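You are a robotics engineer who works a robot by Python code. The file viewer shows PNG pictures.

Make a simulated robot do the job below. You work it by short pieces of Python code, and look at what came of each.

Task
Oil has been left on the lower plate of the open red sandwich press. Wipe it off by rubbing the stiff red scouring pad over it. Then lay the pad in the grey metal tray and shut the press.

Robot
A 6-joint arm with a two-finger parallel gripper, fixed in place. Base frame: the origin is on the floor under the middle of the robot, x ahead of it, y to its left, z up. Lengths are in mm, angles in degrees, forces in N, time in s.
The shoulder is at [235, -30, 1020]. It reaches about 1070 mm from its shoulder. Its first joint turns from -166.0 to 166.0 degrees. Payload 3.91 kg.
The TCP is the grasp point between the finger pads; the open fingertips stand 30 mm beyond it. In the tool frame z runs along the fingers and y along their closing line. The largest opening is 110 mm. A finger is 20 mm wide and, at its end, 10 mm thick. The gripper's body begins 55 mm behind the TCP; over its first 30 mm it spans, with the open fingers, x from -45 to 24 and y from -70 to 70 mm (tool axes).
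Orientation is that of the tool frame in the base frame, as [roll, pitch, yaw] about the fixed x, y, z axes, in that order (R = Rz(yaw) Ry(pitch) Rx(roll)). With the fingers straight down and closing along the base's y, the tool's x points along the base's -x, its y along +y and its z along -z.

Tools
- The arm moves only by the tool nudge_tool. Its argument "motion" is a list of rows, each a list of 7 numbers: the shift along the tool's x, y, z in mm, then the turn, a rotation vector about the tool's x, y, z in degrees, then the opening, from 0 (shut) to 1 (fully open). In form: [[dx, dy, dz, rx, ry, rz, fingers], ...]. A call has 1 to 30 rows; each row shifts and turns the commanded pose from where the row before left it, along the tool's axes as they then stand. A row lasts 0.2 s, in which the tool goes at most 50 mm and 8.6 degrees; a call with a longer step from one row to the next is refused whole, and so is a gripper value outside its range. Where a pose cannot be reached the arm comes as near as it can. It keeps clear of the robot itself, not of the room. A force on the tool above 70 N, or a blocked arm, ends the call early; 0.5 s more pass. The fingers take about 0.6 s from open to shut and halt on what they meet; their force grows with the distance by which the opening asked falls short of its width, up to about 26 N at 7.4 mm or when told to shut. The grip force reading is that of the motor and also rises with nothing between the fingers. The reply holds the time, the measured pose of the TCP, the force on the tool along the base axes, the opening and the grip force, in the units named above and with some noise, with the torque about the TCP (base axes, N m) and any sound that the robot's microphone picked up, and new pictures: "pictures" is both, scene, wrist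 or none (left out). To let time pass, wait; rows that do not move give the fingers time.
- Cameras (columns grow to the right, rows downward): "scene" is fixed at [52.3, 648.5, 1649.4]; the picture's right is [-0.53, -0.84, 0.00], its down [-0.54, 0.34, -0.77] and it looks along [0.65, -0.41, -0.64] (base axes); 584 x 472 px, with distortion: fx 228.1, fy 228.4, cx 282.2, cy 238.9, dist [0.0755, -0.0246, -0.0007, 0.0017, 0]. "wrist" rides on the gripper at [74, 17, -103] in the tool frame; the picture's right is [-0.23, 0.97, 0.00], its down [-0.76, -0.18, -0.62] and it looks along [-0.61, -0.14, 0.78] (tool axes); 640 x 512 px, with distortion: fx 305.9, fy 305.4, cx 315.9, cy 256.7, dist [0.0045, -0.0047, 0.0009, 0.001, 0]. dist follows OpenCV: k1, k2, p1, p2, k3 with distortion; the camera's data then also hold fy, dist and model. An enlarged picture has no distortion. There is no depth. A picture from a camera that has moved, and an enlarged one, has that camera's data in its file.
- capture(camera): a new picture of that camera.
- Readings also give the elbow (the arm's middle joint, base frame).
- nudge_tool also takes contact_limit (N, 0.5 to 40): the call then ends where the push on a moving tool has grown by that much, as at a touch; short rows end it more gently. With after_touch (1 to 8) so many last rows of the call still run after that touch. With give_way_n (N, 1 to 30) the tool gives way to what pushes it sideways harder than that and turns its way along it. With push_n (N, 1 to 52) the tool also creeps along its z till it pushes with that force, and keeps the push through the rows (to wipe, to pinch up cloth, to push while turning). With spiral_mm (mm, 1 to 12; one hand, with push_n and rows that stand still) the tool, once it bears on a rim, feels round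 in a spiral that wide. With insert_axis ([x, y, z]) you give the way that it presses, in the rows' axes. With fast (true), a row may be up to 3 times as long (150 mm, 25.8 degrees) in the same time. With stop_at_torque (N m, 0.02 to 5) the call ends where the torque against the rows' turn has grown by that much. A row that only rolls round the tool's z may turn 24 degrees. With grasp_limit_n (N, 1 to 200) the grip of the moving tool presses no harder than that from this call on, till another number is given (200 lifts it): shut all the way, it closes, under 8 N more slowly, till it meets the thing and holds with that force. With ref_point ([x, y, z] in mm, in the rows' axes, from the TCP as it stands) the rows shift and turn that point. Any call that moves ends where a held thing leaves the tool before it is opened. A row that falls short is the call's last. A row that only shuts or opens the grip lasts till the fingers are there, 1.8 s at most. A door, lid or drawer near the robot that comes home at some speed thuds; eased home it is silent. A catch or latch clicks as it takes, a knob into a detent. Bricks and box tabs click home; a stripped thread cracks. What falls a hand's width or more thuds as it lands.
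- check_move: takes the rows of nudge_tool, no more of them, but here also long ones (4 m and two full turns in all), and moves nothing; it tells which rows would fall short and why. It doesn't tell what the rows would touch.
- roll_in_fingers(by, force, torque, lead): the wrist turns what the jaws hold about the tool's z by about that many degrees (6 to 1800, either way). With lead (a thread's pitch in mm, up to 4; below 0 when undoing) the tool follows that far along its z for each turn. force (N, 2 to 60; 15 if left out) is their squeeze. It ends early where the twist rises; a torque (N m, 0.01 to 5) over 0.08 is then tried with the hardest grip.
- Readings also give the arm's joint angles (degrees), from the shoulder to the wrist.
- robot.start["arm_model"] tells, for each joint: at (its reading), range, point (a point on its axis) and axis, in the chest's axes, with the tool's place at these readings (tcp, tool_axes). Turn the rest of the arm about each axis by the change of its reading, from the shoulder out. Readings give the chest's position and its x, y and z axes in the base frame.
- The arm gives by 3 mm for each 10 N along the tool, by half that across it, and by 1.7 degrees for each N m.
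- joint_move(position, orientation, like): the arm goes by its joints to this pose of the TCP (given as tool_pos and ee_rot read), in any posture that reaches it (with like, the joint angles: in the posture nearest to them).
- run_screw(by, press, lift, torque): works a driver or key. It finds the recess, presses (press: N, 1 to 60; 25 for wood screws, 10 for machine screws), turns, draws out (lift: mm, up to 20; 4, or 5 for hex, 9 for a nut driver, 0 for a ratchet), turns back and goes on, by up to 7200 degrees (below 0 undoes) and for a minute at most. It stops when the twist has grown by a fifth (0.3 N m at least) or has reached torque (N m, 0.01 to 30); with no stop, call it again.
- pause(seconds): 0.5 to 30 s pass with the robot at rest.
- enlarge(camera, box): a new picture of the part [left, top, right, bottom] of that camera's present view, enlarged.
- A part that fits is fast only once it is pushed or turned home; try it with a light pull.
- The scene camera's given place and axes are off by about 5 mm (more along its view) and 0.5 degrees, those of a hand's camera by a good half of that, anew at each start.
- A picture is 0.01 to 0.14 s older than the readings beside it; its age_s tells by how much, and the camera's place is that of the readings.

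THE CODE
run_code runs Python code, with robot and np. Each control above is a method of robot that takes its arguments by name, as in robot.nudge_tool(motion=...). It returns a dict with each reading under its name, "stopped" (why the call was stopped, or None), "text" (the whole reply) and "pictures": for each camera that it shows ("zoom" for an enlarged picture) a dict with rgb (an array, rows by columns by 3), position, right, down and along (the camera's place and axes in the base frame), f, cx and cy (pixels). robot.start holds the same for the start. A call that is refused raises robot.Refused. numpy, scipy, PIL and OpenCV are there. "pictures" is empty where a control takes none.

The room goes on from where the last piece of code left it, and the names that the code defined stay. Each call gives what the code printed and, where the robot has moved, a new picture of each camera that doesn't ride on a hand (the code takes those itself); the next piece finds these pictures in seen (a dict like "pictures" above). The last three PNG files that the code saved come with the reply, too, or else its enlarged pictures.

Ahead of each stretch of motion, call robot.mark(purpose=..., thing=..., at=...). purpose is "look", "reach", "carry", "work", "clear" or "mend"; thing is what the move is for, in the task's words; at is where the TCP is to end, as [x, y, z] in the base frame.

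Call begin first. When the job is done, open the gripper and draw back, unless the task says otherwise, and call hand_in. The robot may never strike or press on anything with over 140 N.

Request:
begin()

```text
The code runs in /workdir/runs/start0.
clock: 0.0
tool_pos: [552.1, 45.1, 1408.1]
ee_rot: [180.0, 0.2, 180.0]
contact_force: [0.1, 0.8, 0.1]
torque: [0.01, 0.01, 0.01]
opening: 109.9
grasp_force: 0.0
joint angles: [-13.5, -15.1, 0.0, 87.7, 0.0, 107.3, 13.5]
elbow: [164.2, -46.9, 1444.8]
chest position: [235.4, 0.0, 1020.6]
chest axes: [[1.0, -0.0002, -0.0001], [0.0002, 1.0, 0.0], [0.0001, 0.0, 1.0]]
at 0 s; pictures: scene
```

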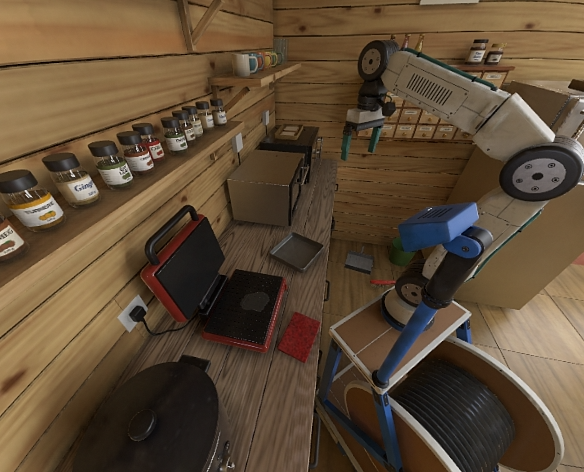

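```python
from PIL import Image
import cv2
print({k:v for k,v in robot.start.items() if k not in('pictures',)})
def save(p,n,s=1):
    im=Image.fromarray(p['rgb'])
    if s!=1: im=im.resize((int(im.width*s),int(im.height*s)),Image.LANCZOS)
    im.save(n)
S0=robot.start['pictures']['scene']
print({k:v for k,v in S0.items() if k!='rgb'})
r=robot.capture(camera='wrist'); W0=r['pictures']['wrist']; save(W0,'w0.png',1.5)
print({k:v for k,v in W0.items() if k!='rgb'})
r=robot.enlarge(camera='scene',box=[120,190,340,380]); Z0=r['pictures']['zoom']; save(Z0,'z0.png')
print({k:v for k,v in Z0.items() if k!='rgb'},Z0['rgb'].shape)
```

```text
{'stopped': None, 'text': 'clock: 0.0\ntool_pos: [552.1, 45.1, 1408.1]\nee_rot: [180.0, 0.2, 180.0]\ncontact_force: [0.1, 0.8, 0.1]\ntorque: [0.01, 0.01, 0.01]\nopening: 109.9\ngrasp_force: 0.0\njoint angles: [-13.5, -15.1, 0.0, 87.7, 0.0, 107.3, 13.5]\nelbow: [164.2, -46.9, 1444.8]\nchest position: [235.4, 0.0, 1020.6]\nchest axes: [[1.0, -0.0002, -0.0001], [0.0002, 1.0, 0.0], [0.0001, 0.0, 1.0]]', 'clock': 0.0, 'tool_pos': [552.1, 45.1, 1408.1], 'ee_rot': [180.0, 0.2, 180.0], 'contact_force': [0.1, 0.8, 0.1], 'torque': [0.01, 0.01, 0.01], 'opening': 109.9, 'grasp_force': 0.0, 'joint angles': [-13.5, -15.1, 0.0, 87.7, 0.0, 107.3, 13.5], 'elbow': [164.2, -46.9, 1444.8], 'chest position': [235.4, 0.0, 1020.6], 'chest axes': [[1.0, -0.0002, -0.0001], [0.0002, 1.0, 0.0], [0.0001, 0.0, 1.0]], 'arm_model': {'at': [-13.48, -15.08, 0.0, 87.71, -0.05, 107.3, 13.48], 'range': [[-164.0, 164.0], [-84.0, 118.0], [0.0, 0.0], [2.0, 147.0], [-164.0, 164.0], [-115.0, 115.0], [-172.0, 172.0]], 'point': [[-0.1, -30.0, -149.9], [-0.1, -30.0, 0.1], [-32.7, -37.8, 124.6], [-70.1, -46.8, 426.0], [45.6, -19.0, 506.6], [317.0, 46.0, 594.0], [317.1, 46.0, 524.0]], 'axis':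 [[0.0001, 0.0, -1.0], [-0.2332, 0.9724, 0.0], [0.0, 0.0, 0.0], [-0.2332, 0.9724, 0.0], [0.9281, 0.2226, 0.2986], [-0.233, 0.9725, -0.0008], [0.0015, -0.0004, -1.0]], 'slides': [False, False, False, False, False, False, False], 'tcp': [317.3, 45.9, 389.0], 'tool_axes': [[-1.0, 0.0002, -0.0015], [0.0002, 1.0, -0.0004], [0.0015, -0.0004, -1.0]]}}
{'position': array([  52.3,  648.5, 1649.4]), 'right': array([-0.5348, -0.845 ,  0.    ]), 'down': array([-0.5379,  0.3404, -0.7712]), 'along': array([ 0.6517, -0.4124, -0.6366]), 'f': 228.1, 'cx': 282.2, 'cy': 238.9, 'fy': 228.4, 'dist': array([ 0.0755, -0.0246, -0.0007,  0.0017,  0.    ]), 'model': 'radial', 'age_s': 0.088}
{'position': array([ 477.8,   63.8, 1511.8]), 'right': array([0.2273, 0.9739, 0.0012]), 'down': array([ 0.761 , -0.1783,  0.6238]), 'along': array([ 0.6077, -0.1409, -0.7816]), 'f': 305.9, 'cx': 315.9, 'cy': 256.7, 'fy': 305.4, 'dist': array([ 0.0045, -0.0047,  0.0009,  0.001 ,  0.    ]), 'model': 'radial', 'age_s': 0.042}
{'position': array([  52.3,  648.5, 1649.4]), 'right': array([-0.5348, -0.845 ,  0.    ]), 'down': array([-0.5379,  0.3404, -0.7712]), 'along': array([ 0.6517, -0.4124, -0.6366]), 'f': 582.3, 'cx': 420.1, 'cy': 123.8, 'age_s': 0.088} (475, 584, 3)
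at 0 s; pictures: w0.png, z0.png
```

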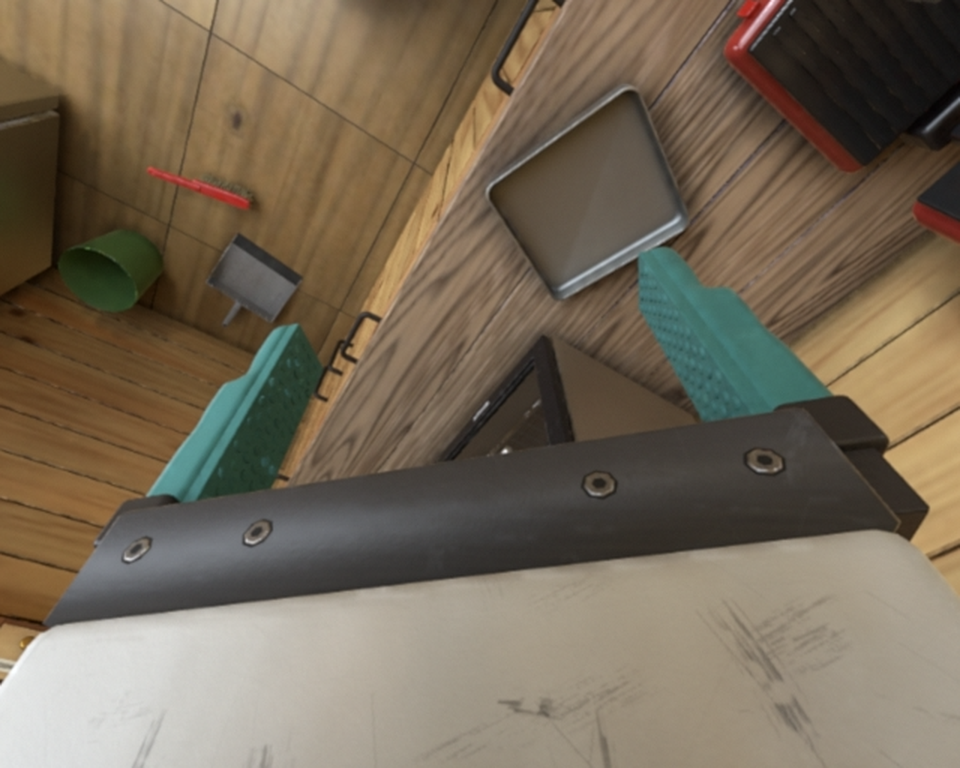

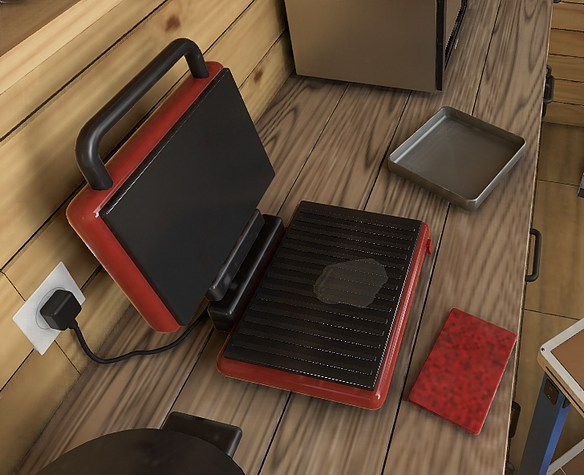

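```python
def zoom(cam,box,n,s=1.5):
    p=robot.enlarge(camera=cam,box=box)['pictures']['zoom']; save(p,n,s); print(n,p['rgb'].shape,p['f']); return p
Zp=zoom('scene',[255,295,345,375],'zp.png')
Zt=zoom('scene',[255,215,345,290],'zt.png')
Zw=zoom('wrist',[310,0,640,220],'zw.png')
```

```text
zp.png (475, 584, 3) 1397.7
zt.png (475, 584, 3) 1449.3
zw.png (512, 640, 3) 589.6
at 0 s; pictures: zp.png, zt.png, zw.png
```

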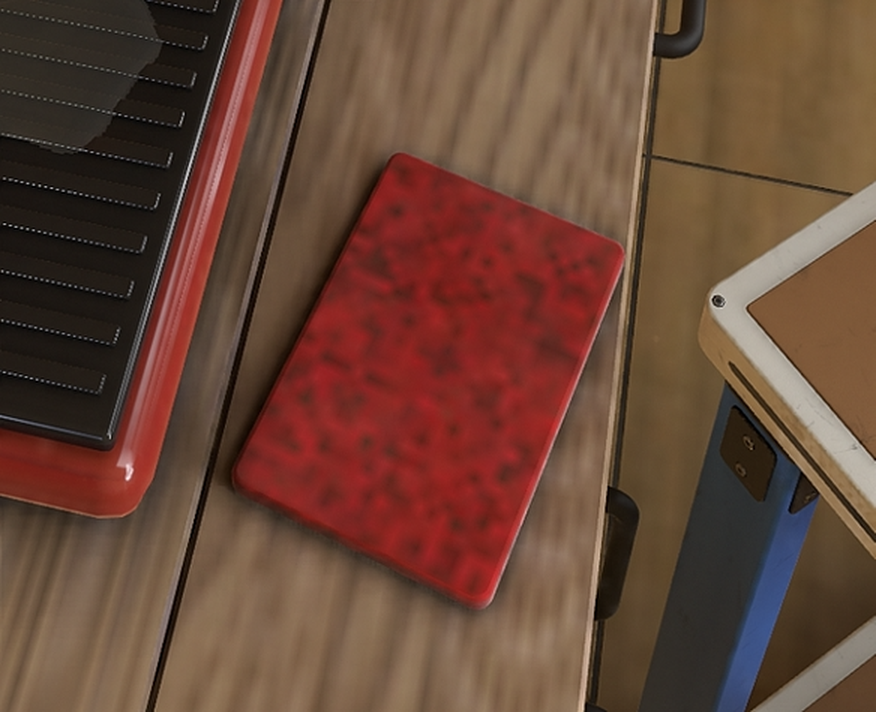

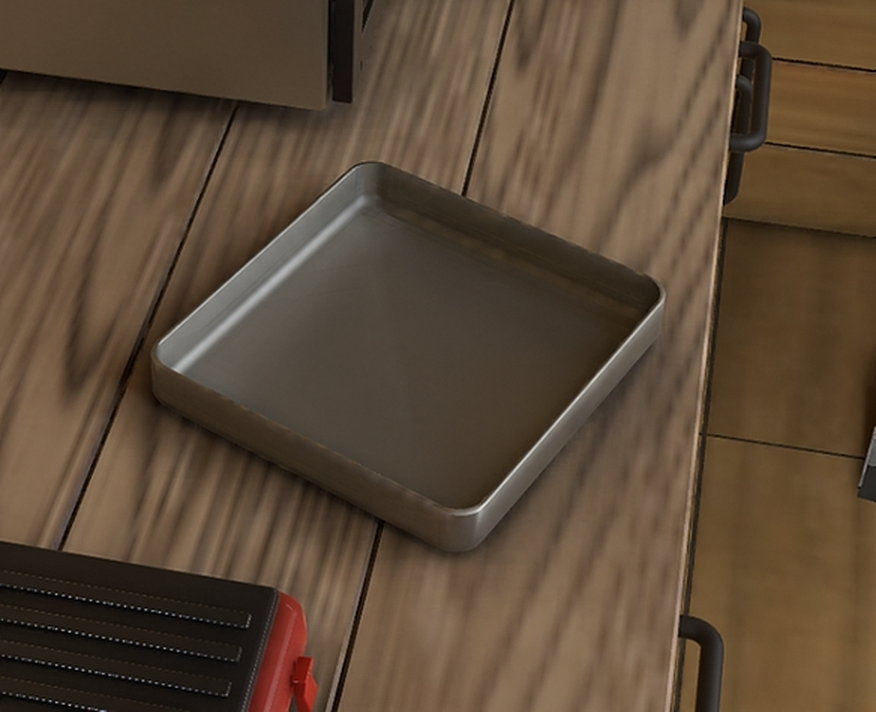

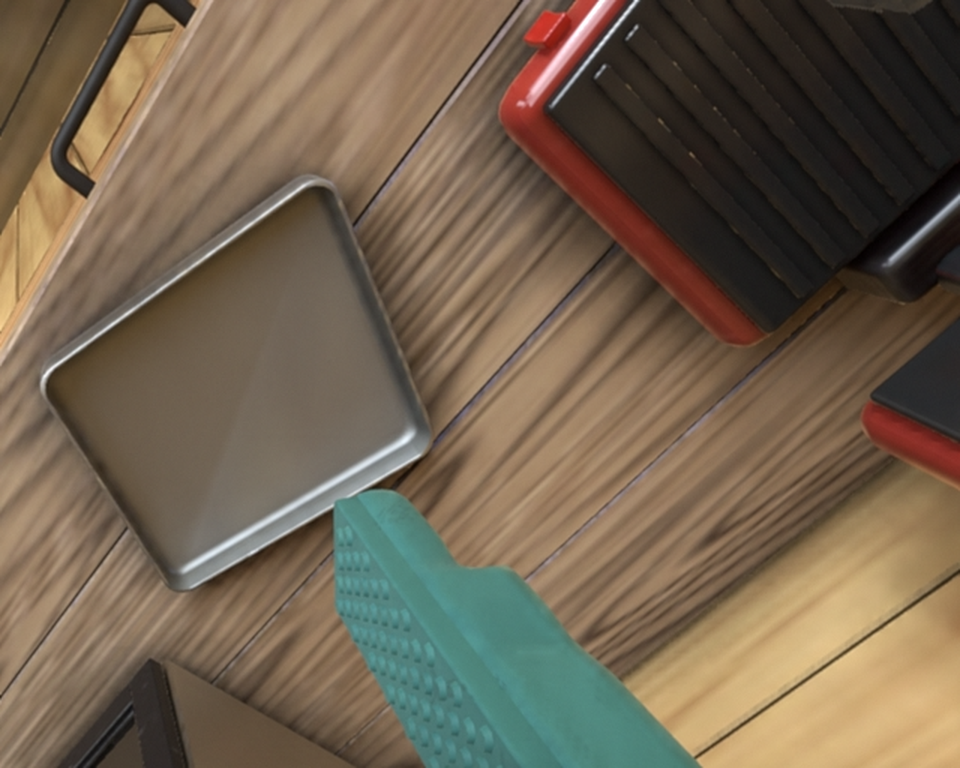

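```python
np.set_printoptions(precision=1,suppress=True)
def ray(p,u,v,s=1):
    u=(u+.5)/s-.5; v=(v+.5)/s-.5
    fy=p.get('fy',p['f'])
    if 'dist' in p:
        K=np.array([[p['f'],0,p['cx']],[0,fy,p['cy']],[0,0,1]])
        x,y=cv2.undistortPoints(np.array([[[u,v]]],float),K,np.array(p['dist'],float))[0,0]
    else: x=(u-p['cx'])/p['f']; y=(v-p['cy'])/fy
    d=np.array(p['right'])*x+np.array(p['down'])*y+np.array(p['along'])
    return np.array(p['position'],float),d/np.linalg.norm(d)
def tri(*rs):
    A=np.zeros((3,3));b=np.zeros(3)
    for o,d in rs:
        M=np.eye(3)-np.outer(d,d);A+=M;b+=M@o
    X=np.linalg.solve(A,b)
    return X,[round(float(np.linalg.norm(np.cross(X-o,d))),1) for o,d in rs]
def onz(p,u,v,z,s=1):
    o,d=ray(p,u,v,s); return o+d*(z-o[2])/d[2]
def proj(p,X,s=1):
    X=np.atleast_2d(X)-p['position']
    c=np.stack([X@p['right'],X@p['down'],X@p['along']],1)
    K=np.array([[p['f'],0,p['cx']],[0,p.get('fy',p['f']),p['cy']],[0,0,1]])
    uv=cv2.projectPoints(c.astype(float),np.zeros(3),np.zeros(3),K,np.array(p.get('dist',np.zeros(5)),float))[0][:,0]
    return (uv+.5)*s-.5
pairs={'tray near-right':((463,513),(317,178)),'tray far right':((664,291),(43,375)),'tray far left':((368,163),(177,589)),'tray near left':((153,358),(429,447)),
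'plate corner':((276,588),(548,108)),'microwave bottom':((327,107),(160,660))}
for k,(a,b) in pairs.items(): print(k,*tri(ray(Zt,*a,1.5),ray(Zw,*b,1.5)))
print(tri(ray(Z0,301,201),ray(Zw,768,333,1.5)))
print(tri(ray(Z0,421,221),ray(Zw,548,108,1.5)))
print(tri(ray(Z0,274,174),ray(Zw,871,395,1.5)))
```

```text
tray near-right [571.6 215.  928.1] [2.4, 2.4]
tray far right [636.6  44.6 933.4] [1.5, 1.5]
tray far left [805.7 108.5 929.7] [1.2, 1.2]
tray near left [738.9 282.4 927.1] [0.7, 0.7]
plate corner [562.1 322.6 954. ] [0.6, 0.6]
microwave bottom [873.3  89.3 916.8] [2.0, 2.0]
(array([704.7, 464.6, 950.5]), [0.0, 0.0])
(array([562.5, 323.3, 952.6]), [0.7, 0.7])
(array([ 731.1,  491.4, 1003.9]), [0.1, 0.1])
at 0 s; pictures: none, as the robot has not moved
```

```python
for z in (905,915):
    P=[onz(Zp,*q,z,1.5) for q in [(395,149),(629,245),(489,606),(229,481)]]
    print(z,np.array(P),[np.linalg.norm(P[i]-P[(i+1)%4]).round(1) for i in range(4)],np.mean(P,0))
P=[onz(Z0,*q,952) for q in [(301,201),(421,221),(374,390),(223,355)]]
print(np.array(P),[np.linalg.norm(P[i]-P[(i+1)%4]).round(1) for i in range(4)],np.mean(P,0))
print('edge',onz(Zp,655,0,903,1.5),onz(Zp,581,700,903,1.5))
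Zo=zoom('scene',[195,260,300,355],'zo.png',2)
Zl=zoom('scene',[125,195,245,335],'zl.png',2)
Zp2=zoom('scene',[272,335,312,368],'zp2.png',1.5)
```

```text
905 [[435.6 349.7 905. ]
 [352.1 297.2 905. ]
 [273.6 423.5 905. ]
 [357.  476.  905. ]] [np.float64(98.6), np.float64(148.7), np.float64(98.5), np.float64(148.7)] [354.6 386.6 905. ]
915 [[430.4 353.7 915. ]
 [348.1 301.9 915. ]
 [270.7 426.5 915. ]
 [352.9 478.3 915. ]] [np.float64(97.3), np.float64(146.7), np.float64(97.2), np.float64(146.7)] [350.5 390.1 915. ]
[[703.4 465.  952. ]
 [563.6 323.3 952. ]
 [368.3 514.6 952. ]
 [510.3 655.  952. ]] [np.float64(199.0), np.float64(273.4), np.float64(199.7), np.float64(270.9)] [536.4 489.5 952. ]
edge [436.7 212.2 903. ] [234.3 415.  903. ]
zo.png (475, 584, 3) 1163.7
zl.png (475, 584, 3) 782.4
zp2.png (475, 584, 3) 3370.4
at 0 s; pictures: zo.png, zl.png, zp2.png
```

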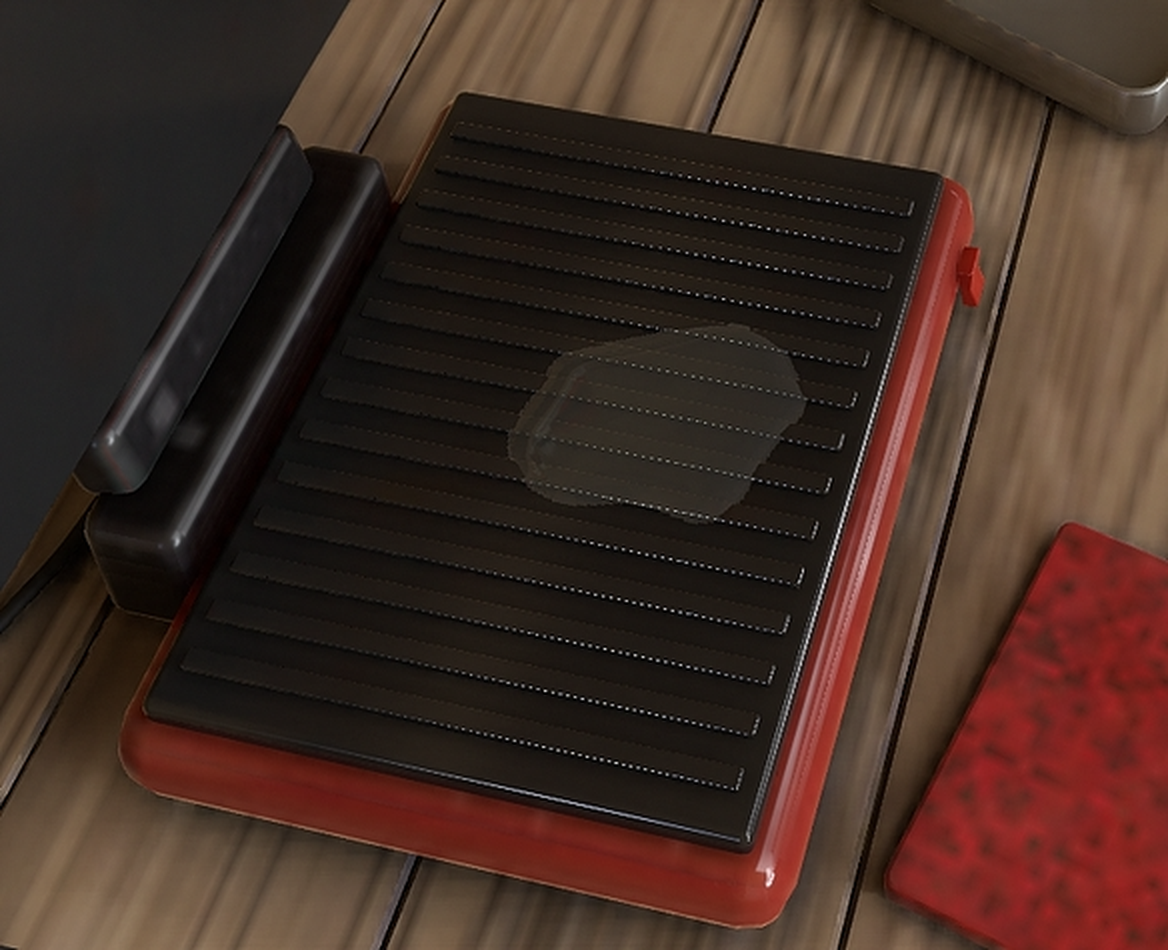

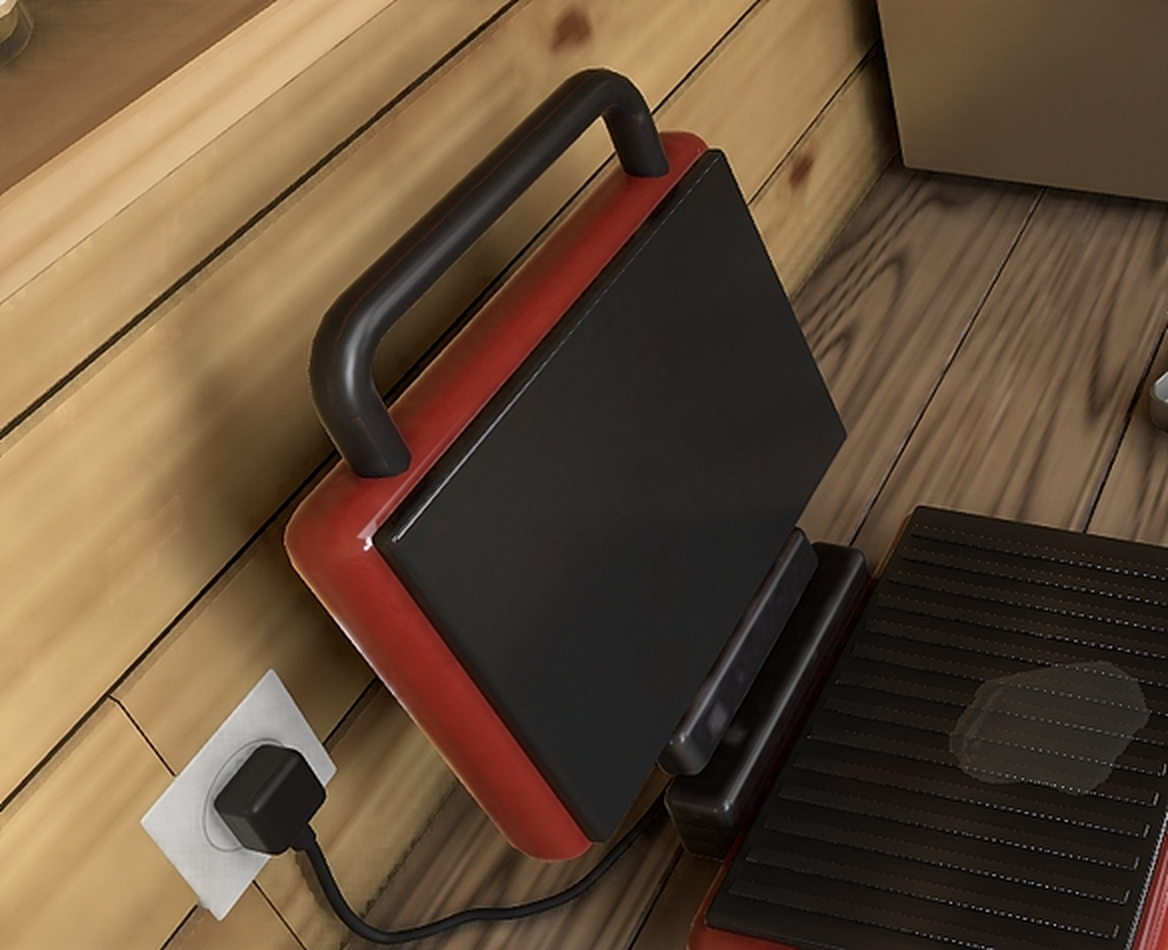

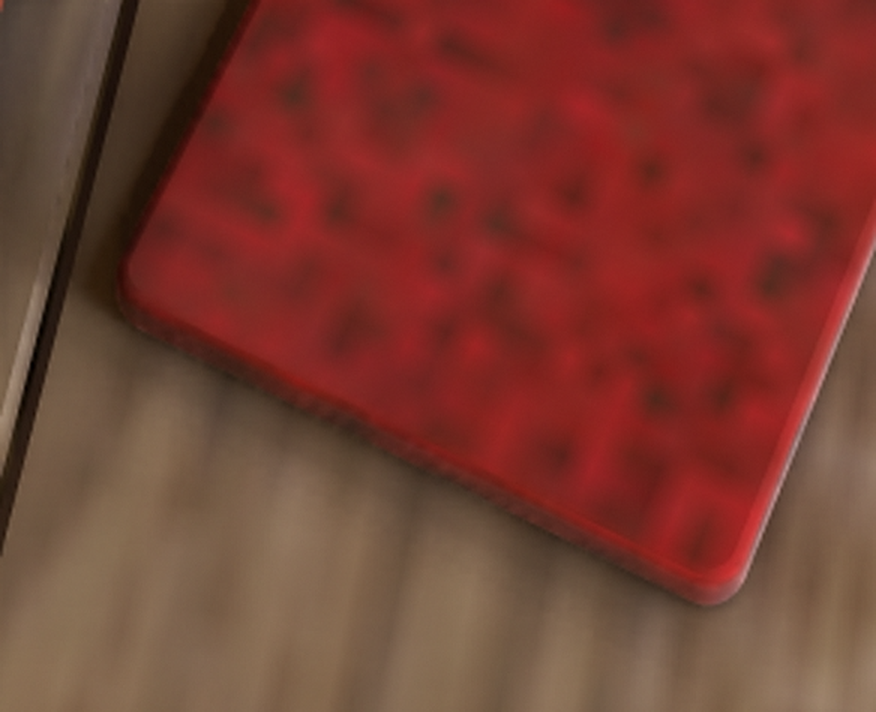

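```python
P=np.array([onz(Zo,*q,952,2) for q in [(459,92),(942,174),(750,845),(142,710)]]);print(P)
uu=(P[0]-P[1])+(P[3]-P[2]); vv=(P[3]-P[0])+(P[2]-P[1])
print(np.degrees(np.arctan2(uu[1],uu[0])),np.degrees(np.arctan2(vv[1],vv[0])))
a=np.radians(45.2);U=np.array([np.cos(a),np.sin(a),0]);V=np.array([-np.sin(a),np.cos(a),0]);Z=np.array([0,0,1.])
B=np.stack([U,V,Z])
def uv(X): return np.array(X)@B.T
def xy(X): return np.array(X)@B
print('plate',uv(P))
oil=np.array([onz(Zo,*q,954,2) for q in [(736,323),(790,355),(806,402),(780,445),(745,500),(706,524),(640,507),(560,506),(525,485),(507,445),(525,400),(560,355),(640,335)]])
print('oil',uv(oil).min(0),uv(oil).max(0))
def onplane(p,u,v,n,c,s=1):
    o,d=ray(p,u,v,s); return o+d*(c-o@n)/(d@n)
v0=uv(P)[:2,1].mean(); v1=uv(P)[2:,1].mean()
for q,v in [((847,435),v0),((720,150),v0),((601,842),v1),((388,545),v1)]: print('lid',uv(onplane(Zl,*q,V,v,2)))
print('wall',uv(onz(Zl,893,163,903,2)),uv(onz(Zl,800,290,903,2)),uv(onz(Zl,400,880,903,2)))
print('cam',uv(S0['position']),'shoulder',uv([235,-30,1020]))
print('pad',uv(np.array([onz(Zp,*q,915,1.5) for q in [(395,149),(629,245),(489,606),(229,481)]])))
print('pot handle',[uv(onz(S0,208,361,z)) for z in (1000,1050,1100)])
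Zs=zoom('scene',[0,0,330,300],'zs.png',2)
```

```text
[[704.8 464.1 952. ]
 [563.2 321.7 952. ]
 [369.8 513.9 952. ]
 [511.3 656.2 952. ]]
45.157172896599555 135.20341138894455
plate [[ 826.  -173.1  952. ]
 [ 625.1 -172.9  952. ]
 [ 625.2   99.7  952. ]
 [ 825.9   99.6  952. ]]
oil [649.3 -85.1 954. ] [747.2   1.7 954. ]
lid [ 862.  -173.  1003.7]
lid [ 898.3 -173.  1199.4]
lid [ 863.6   99.6 1006.4]
lid [ 897.8   99.6 1199.2]
wall [1012.  -576.9  903. ] [1016.4 -403.4  903. ] [1012.7   90.4  903. ]
cam [ 497.   419.8 1649.4] shoulder [ 144.3 -187.9 1020. ]
pad [[554.3 -56.2 915. ]
 [459.5 -34.3 915. ]
 [493.4 108.5 915. ]
 [588.   86.6 915. ]]
pot handle [array([ 750.4,  195.5, 1000. ]), array([ 730.9,  212.7, 1050. ]), array([ 711.4,  230. , 1100. ])]
zs.png (475, 584, 3) 372.4
at 0 s; pictures: zs.png
```

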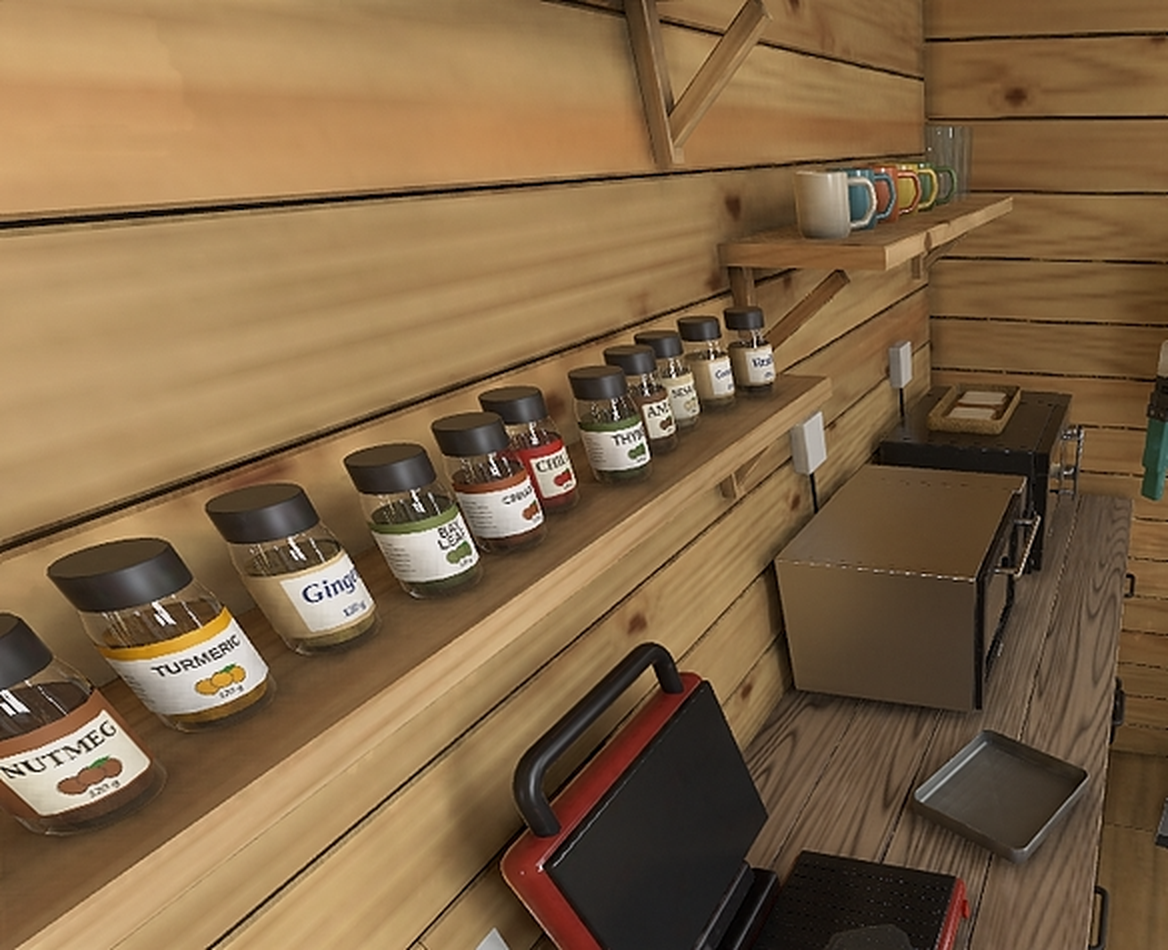

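```python
Zm=zoom('scene',[310,20,584,420],'zm.png',2)
Zs2=zoom('scene',[0,90,260,310],'zs2.png',2)
```

```text
zm.png (475, 584, 3) 282.2
zs2.png (475, 584, 3) 503.3
at 0 s; pictures: zm.png, zs2.png
```

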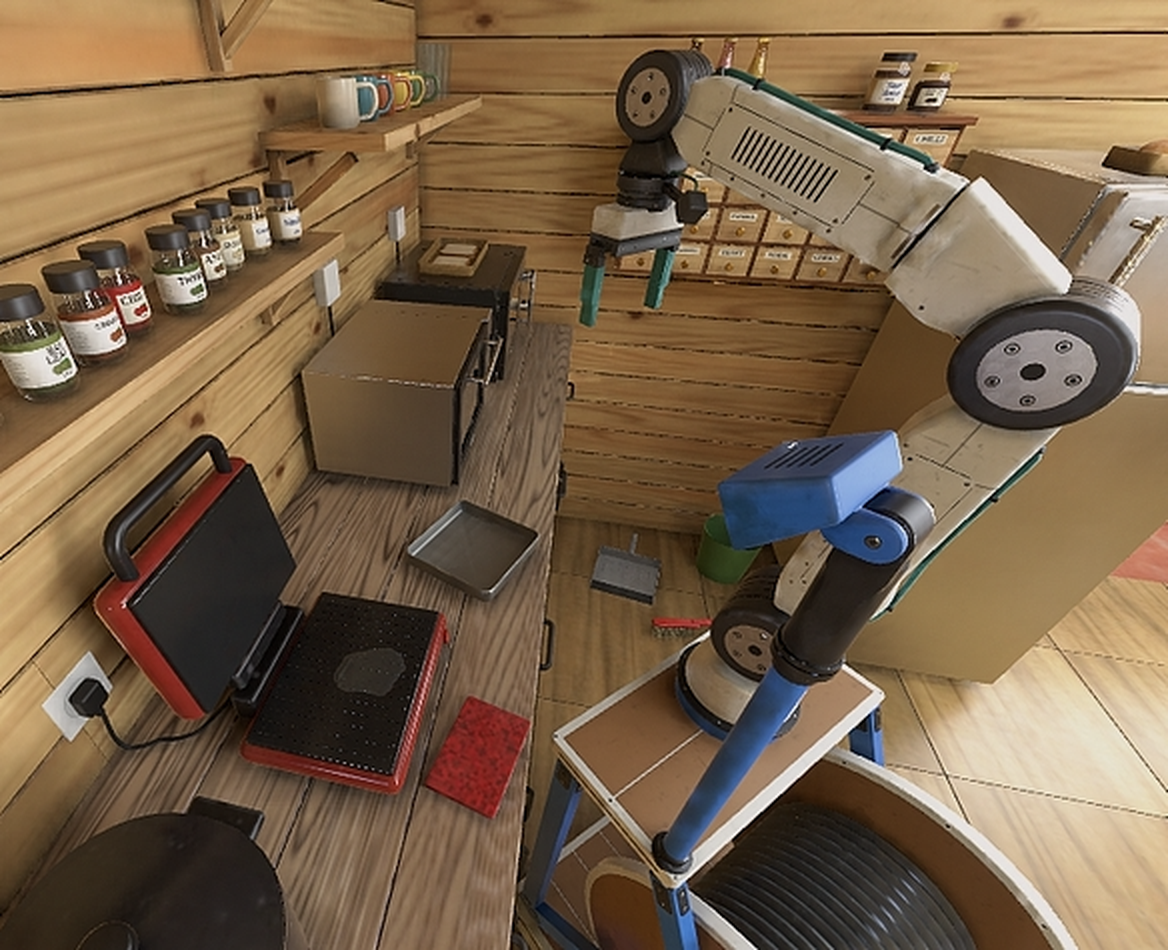

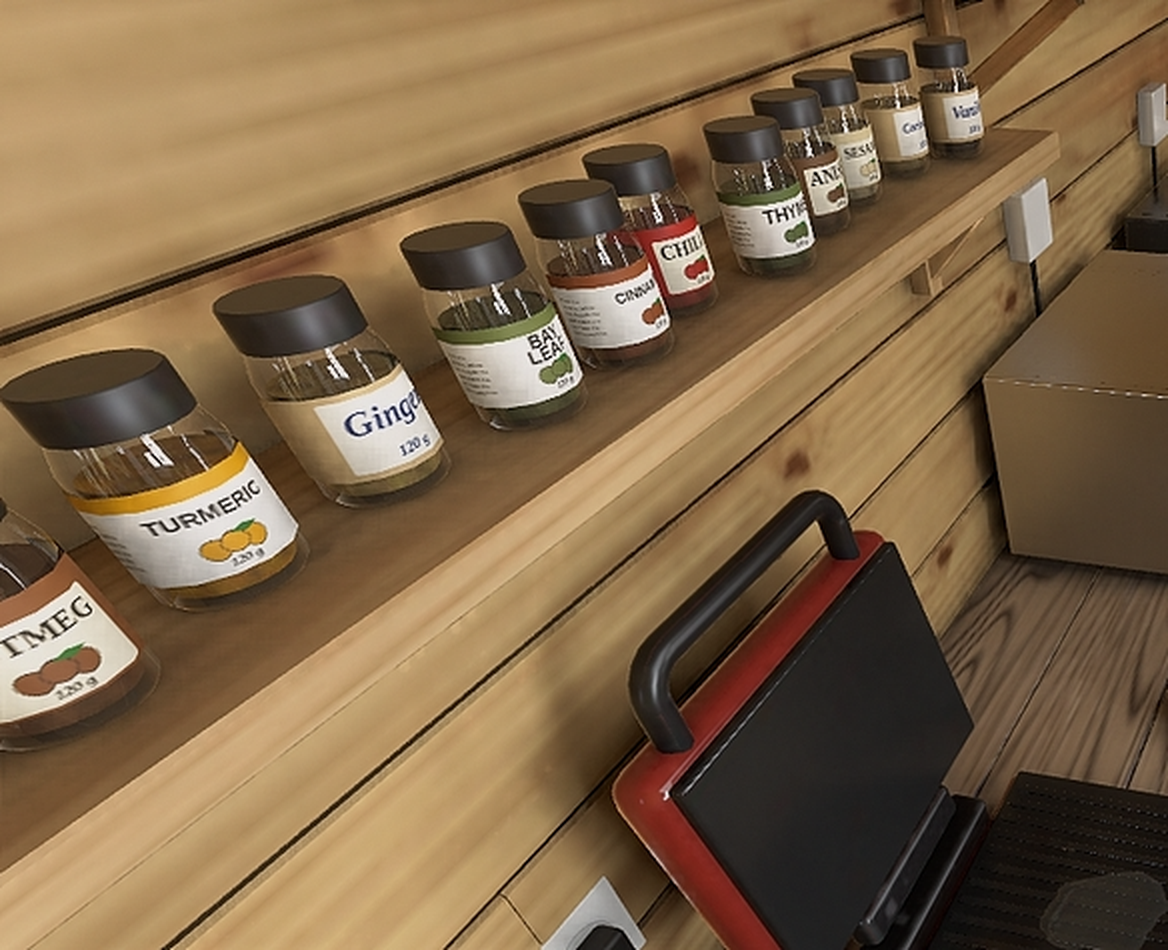

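```python
from scipy.spatial.transform import Rotation as Rot, Slerp
print('base',tri(ray(Zm,738,692,2),(np.array([235,-30,0.]),Z)))
zb=tri(ray(Zm,738,692,2),(np.array([235,-30,0.]),Z))[0][2]
for q in [(552,737),(675,880),(884,692),(672,853)]: print(onz(Zm,*q,zb,2))
m=onz(Zm,672,853,zb,2)
top=tri(ray(Zm,885,525,2),(m,Z));print('mast top',top)
for q in [(720,484),(733,548),(895,431),(830,470)]: print([onz(Zm,*q,top[0][2]+dz,2) for dz in (0,50)])
for q in [(80,548),(275,452),(435,365)]: print('shelf back',uv(onplane(Zs2,*q,U,1013,2)))
zs=onplane(Zs2,275,452,U,1013,2)[2]
for q in [(0,870),(1057,131),(990,128)]: print('shelf front',uv(onz(Zs2,*q,zs,2)))
def Rof(r): return Rot.from_euler('xyz',r['ee_rot'],degrees=True).as_matrix()
def Rdown(ang):
    a=np.radians(ang); y=np.array([np.cos(a),np.sin(a),0]); z=-Z; return np.stack([np.cross(y,z),y,z],1)
def rows_from(p,R,poses):
    out=[]
    for q,Q,g in poses:
        out.append([*(R.T@(q-p)),*Rot.from_matrix(R.T@Q).as_rotvec(degrees=True),g]); p,R=q,Q
    return [[float(x) for x in r] for r in out]
def line(p,R,q,Q,g0,g1=None,step=40,dang=7,n=None):
    g1=g0 if g1 is None else g1
    rv=Rot.from_matrix(R.T@Q).as_rotvec()
    n=n or max(1,int(np.ceil(max(np.linalg.norm(q-p)/step,np.degrees(np.linalg.norm(rv))/dang))))
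    return [(p+(q-p)*t,R@Rot.from_rotvec(rv*t).as_matrix(),g0+(g1-g0)*t) for t in np.arange(1,n+1)/n]
def bez(ctrl,R,Q,g0,g1=None,step=40,dang=7,n=None,rot=(0,1)):
    g1=g0 if g1 is None else g1
    from math import comb
    C=np.array(ctrl,float);k=len(C)-1;t=np.linspace(0,1,400)
    pts=sum(comb(k,i)*np.outer(t**i*(1-t)**(k-i),C[i]) for i in range(k+1))
    s=np.r_[0,np.cumsum(np.linalg.norm(np.diff(pts,axis=0),axis=1))]
    rv=Rot.from_matrix(R.T@Q).as_rotvec()
    n=n or int(np.ceil(max(s[-1]/step,np.degrees(np.linalg.norm(rv))/dang/(rot[1]-rot[0]))))+2
    w=np.ones(n)
    if n>4: w[[0,-1]]=.35;w[[1,-2]]=.7
    f=np.cumsum(w)/w.sum()
    return [(np.array([np.interp(x*s[-1],s,pts[:,j]) for j in range(3)]),R@Rot.from_rotvec(rv*np.clip((x-rot[0])/(rot[1]-rot[0]),0,1)).as_matrix(),g0+(g1-g0)*x) for x in f]
last=robot.start
p0=np.array(last['tool_pos']);R0=Rof(last)
hov=np.array([350.5,390,1020.]);Rg=Rdown(32.1)
path=bez([p0,[400,330,1250],hov+[0,0,100],hov],R0,Rg,1,step=45)
rows=rows_from(p0,R0,path);print(len(rows))
print(robot.check_move(motion=rows)['text'])
print(robot.check_move(motion=rows+[[0,0,85,0,0,0,1]])['text'])
```

```text
base (array([233.6, -30.4, 865. ]), [1.4, 1.4])
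[332.1 269.9 865. ]
[108.6 267.4 865. ]
[ 108.2 -226.7  865. ]
[130.9 246.1 865. ]
mast top (array([ 132.7,  246.5, 1408.6]), [1.8, 1.8])
[array([ 221.9,  299.4, 1408.6]), array([ 186.7,  371.9, 1458.6])]
[array([ 174. ,  351.2, 1408.6]), array([ 148.7,  412.9, 1458.6])]
[array([ 192. ,  114. , 1408.6]), array([ 163. ,  224.9, 1458.6])]
[array([ 189.3,  214.8, 1408.6]), array([ 160.9,  304.8, 1458.6])]
shelf back [1013.   194.3 1422.5]
shelf back [1013.   111.8 1420.7]
shelf back [1013.    19.4 1422.4]
shelf front [ 868.8  322.2 1420.7]
shelf front [ 865.4 -532.5 1420.7]
shelf front [ 929.8 -529.8 1420.7]
15
every row is in reach
every row is in reach
at 0 s; pictures: scene
```

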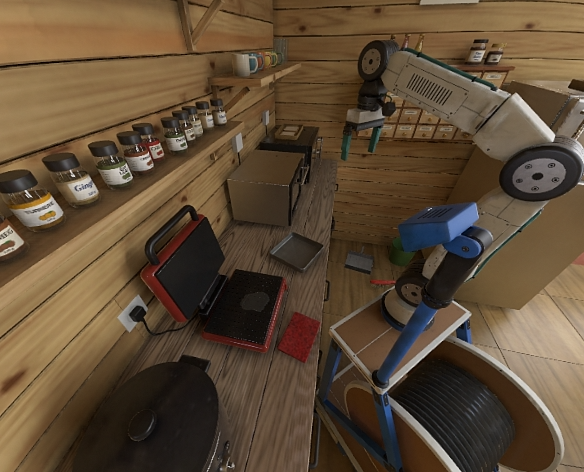

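```python
ax=np.array([-0.2332,0.9724,0]);el=np.array([164.2,-46.9,1444.8])
X=tri(ray(Zm,1031,372,2),(el,ax));print(X,(X[0]-el)@ax)
print('elbow r',np.linalg.norm(onplane(Zm,947,375,ax,X[0]@ax,2)-X[0]))
wr=np.array([552.3,46,1614.6]);X=tri(ray(Zm,646,97,2),(wr,ax));print(X,(X[0]-wr)@ax,np.linalg.norm(onplane(Zm,616,97,ax,X[0]@ax,2)-X[0]))
Zh=zoom('scene',[385,185,505,285],'zh.png',1.5)
```

```text
(array([ 157. ,   -5.7, 1444.2]), [2.7, 2.7]) 41.75853668921328
elbow r 55.37569966613778
(array([ 542.3,   87.6, 1614.3]), [0.3, 0.3]) 42.83580579699043 34.075905395864616
zh.png (475, 584, 3) 1104.9
at 0 s; pictures: zh.png
```

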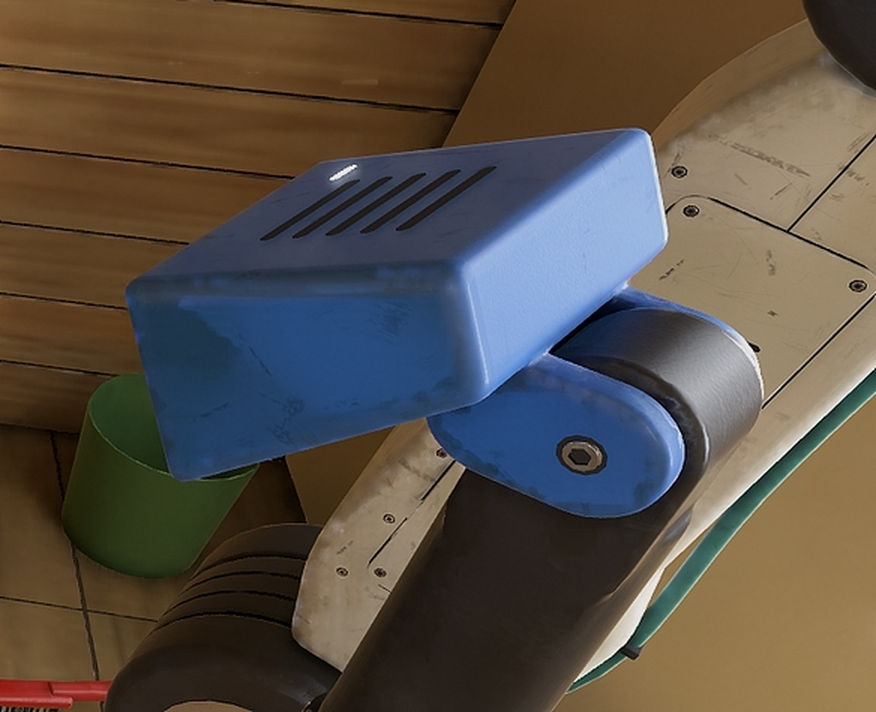

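```python
def show(r):
    print({k:r.get(k) for k in ['clock','tool_pos','ee_rot','contact_force','torque','opening','grasp_force','joint angles','stopped']})
    ex=[l for l in r['text'].split('\n') if l.split(':')[0] not in ('clock','tool_pos','ee_rot','contact_force','torque','opening','grasp_force','joint angles','elbow','chest position','chest axes')]
    if ex: print(ex)
cp,cR=p0,R0
def go(path,**kw):
    global cp,cR,last
    last=robot.nudge_tool(motion=rows_from(cp,cR,path),**kw); show(last)
    if last['stopped']: cp,cR=np.array(last['tool_pos']),Rof(last)
    else: cp,cR=path[-1][0],path[-1][1]
    return last
robot.mark(purpose='reach',thing='red scouring pad',at=[350.5,390,937])
r=go(path,pictures='wrist');W1=robot.capture(camera='wrist')['pictures']['wrist'];save(W1,'w1.png',2)
```

```text
{'clock': 3.5, 'tool_pos': [349.4, 391.3, 1018.6], 'ee_rot': [-179.7, 0.0, 122.0], 'contact_force': [0.2, 0.5, 0.6], 'torque': [-0.05, 0.0, 0.02], 'opening': 109.9, 'grasp_force': 0.0, 'joint angles': [-74.6, 3.4, 0.0, 123.1, 0.3, 53.8, 132.5], 'stopped': None}
["joints allow a turn about the tool's z of: [40.0, -300.0]"]
at 4 s; pictures: scene, w1.png
```

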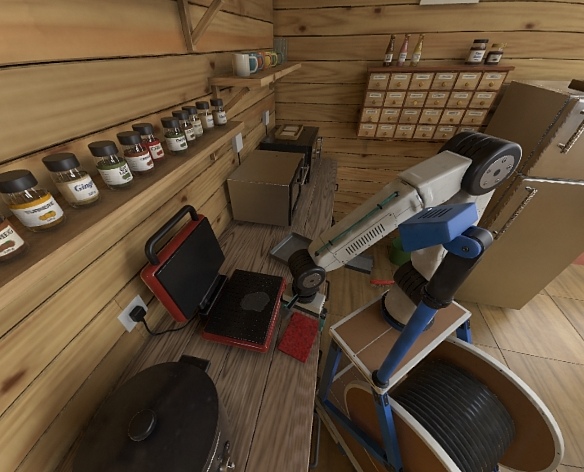

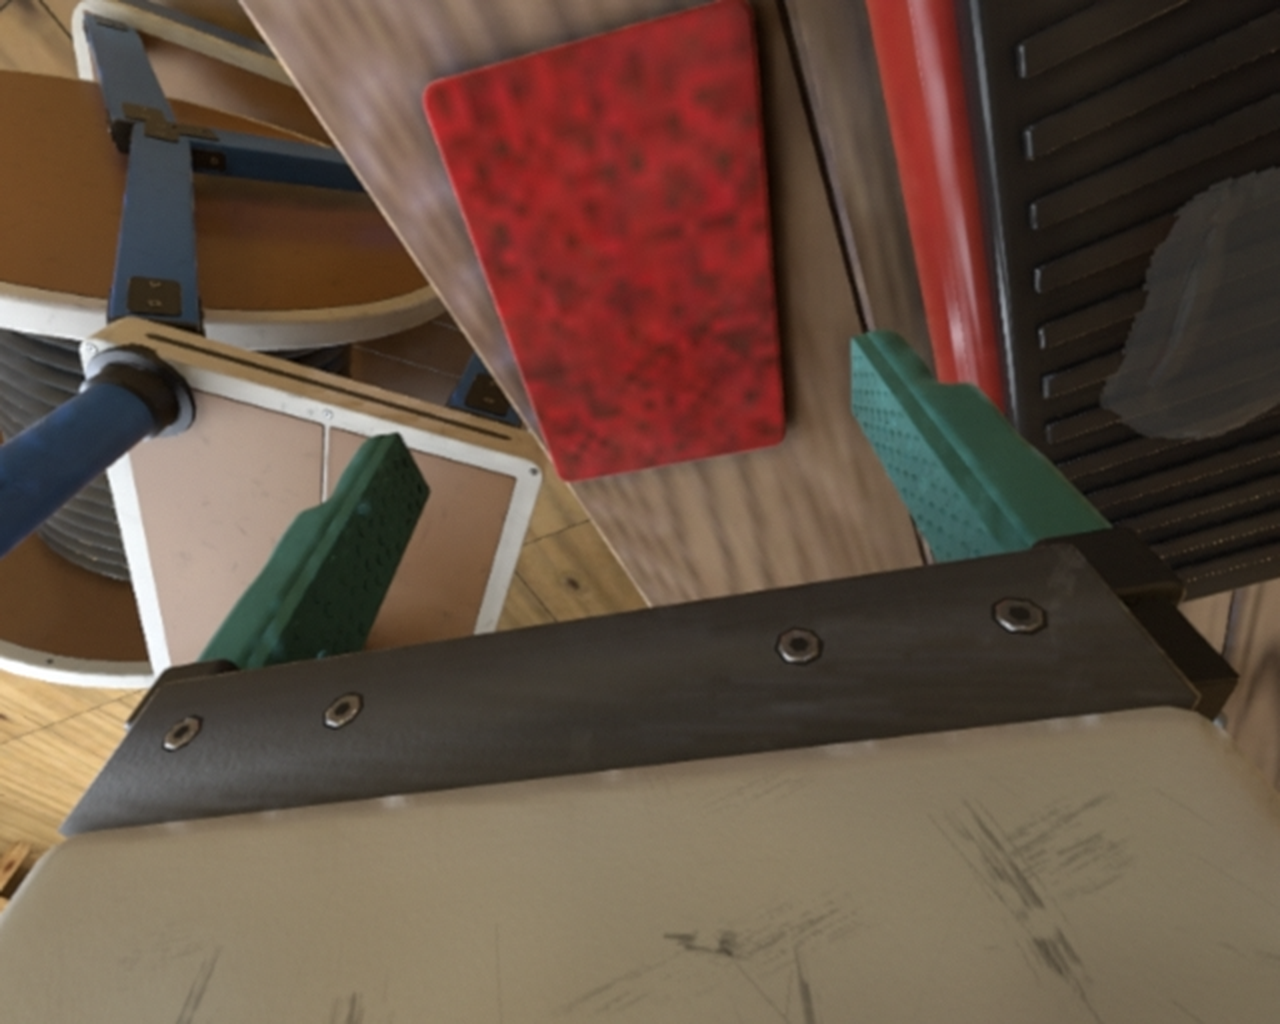

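```python
def quad(p,guess,s):
    # refine the pad's edges from redness
    im=p['rgb'].astype(float); red=(im[...,0]-im[...,1])/(im.sum(2)+20)
    from scipy.ndimage import map_coordinates as mc
    G=(np.array(guess,float)+.5)/s-.5; c=G.mean(0); L=[]
    for i in range(4):
        a,b=G[i],G[(i+1)%4]; d=(b-a)/np.linalg.norm(b-a); n=np.array([d[1],-d[0]]); n*=np.sign(n@(a-c)); pts=[]
        for t in np.linspace(.15,.85,25):
            q=a+(b-a)*t; ss=np.arange(-7,7,.1); val=mc(red,[q[1]+n[1]*ss,q[0]+n[0]*ss],order=1,mode='nearest')
            th=(val[:20].mean()+val[-20:].mean())/2; k=np.where(val>th)[0].max(); pts.append(q+n*ss[k])
        vx,vy,x0,y0=cv2.fitLine(np.array(pts,np.float32),cv2.DIST_HUBER,0,.01,.01).ravel(); L.append(np.cross([x0,y0,1],[x0+vx,y0+vy,1]))
    C=[np.cross(L[i-1],L[i]) for i in range(4)]; return np.array([q[:2]/q[2] for q in C])
cs=quad(Zp,[(395,149),(629,245),(489,610),(229,487)],1.5)
cw=quad(W1,[(787,441),(561,485),(420,84),(748,-5)],2)
print(cs*1.5,cw*2)
for a_,b_ in zip(cs,cw): print(tri(ray(Zp,*a_),ray(W1,*b_)))
Rm=Rof(last);pm=np.array(last['tool_pos'])
for z in (905,910,915,920):
    Q=np.array([onz(W1,*q,z) for q in cw]);print(z,Q.mean(0),[np.linalg.norm(Q[i]-Q[(i+1)%4]).round(1) for i in range(4)],((Q-pm)@Rm)[:,:2].ravel())
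print('tips',proj(W1,np.array([pm+Rm@np.array(t) for t in [(10,55,30),(-10,55,30),(10,-55,30),(-10,-55,30)]]),2))
print('screw',tri(ray(Zp,718,300,1.5),ray(W1,533,471,2)))
Zf1=zoom('wrist',[390,130,510,230],'zf1.png');Zf2=zoom('wrist',[140,190,260,290],'zf2.png');Zf3=zoom('wrist',[360,0,640,240],'zf3.png',2)
```

```text
[[391.8 147.4]
 [627.3 247. ]
 [483.5 611.3]
 [222.2 481.4]] [[789.4 441.1]
 [560.3 482.4]
 [417.   86. ]
 [755.7 -10.3]]
(array([438.5, 347.8, 893.7]), [3.8, 3.8])
(array([346.5, 304.4, 910.9]), [3.7, 3.7])
(array([270.7, 429.3, 913.6]), [0.7, 0.7])
(array([352.1, 479.9, 916.9]), [1.3, 1.3])
905 [348.8 392.  905. ] [np.float64(98.9), np.float64(146.1), np.float64(98.4), np.float64(146.0)] [-72.5  49.3 -71.7 -49.6  74.4 -48.1  73.5  50.3]
910 [348.2 393.7 910. ] [np.float64(96.6), np.float64(142.7), np.float64(96.1), np.float64(142.6)] [-69.1  48.5 -68.3 -48.1  74.4 -46.6  73.5  49.5]
915 [347.7 395.3 915. ] [np.float64(94.3), np.float64(139.4), np.float64(93.8), np.float64(139.3)] [-65.7  47.8 -65.  -46.6  74.4 -45.1  73.5  48.7]
920 [347.1 396.9 920. ] [np.float64(92.0), np.float64(136.0), np.float64(91.6), np.float64(135.9)] [-62.4  47.  -61.6 -45.   74.4 -43.6  73.5  47.9]
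tips [[864.3 328.3]
 [864.  405.6]
 [412.1 424.5]
 [445.  487.3]]
screw (array([335.9, 256.2, 841.8]), [4.1, 4.1])
zf1.png (512, 640, 3) 1563.0
zf2.png (512, 640, 3) 1561.8
zf3.png (512, 640, 3) 645.2
at 4 s; pictures: zf1.png, zf2.png, zf3.png
```

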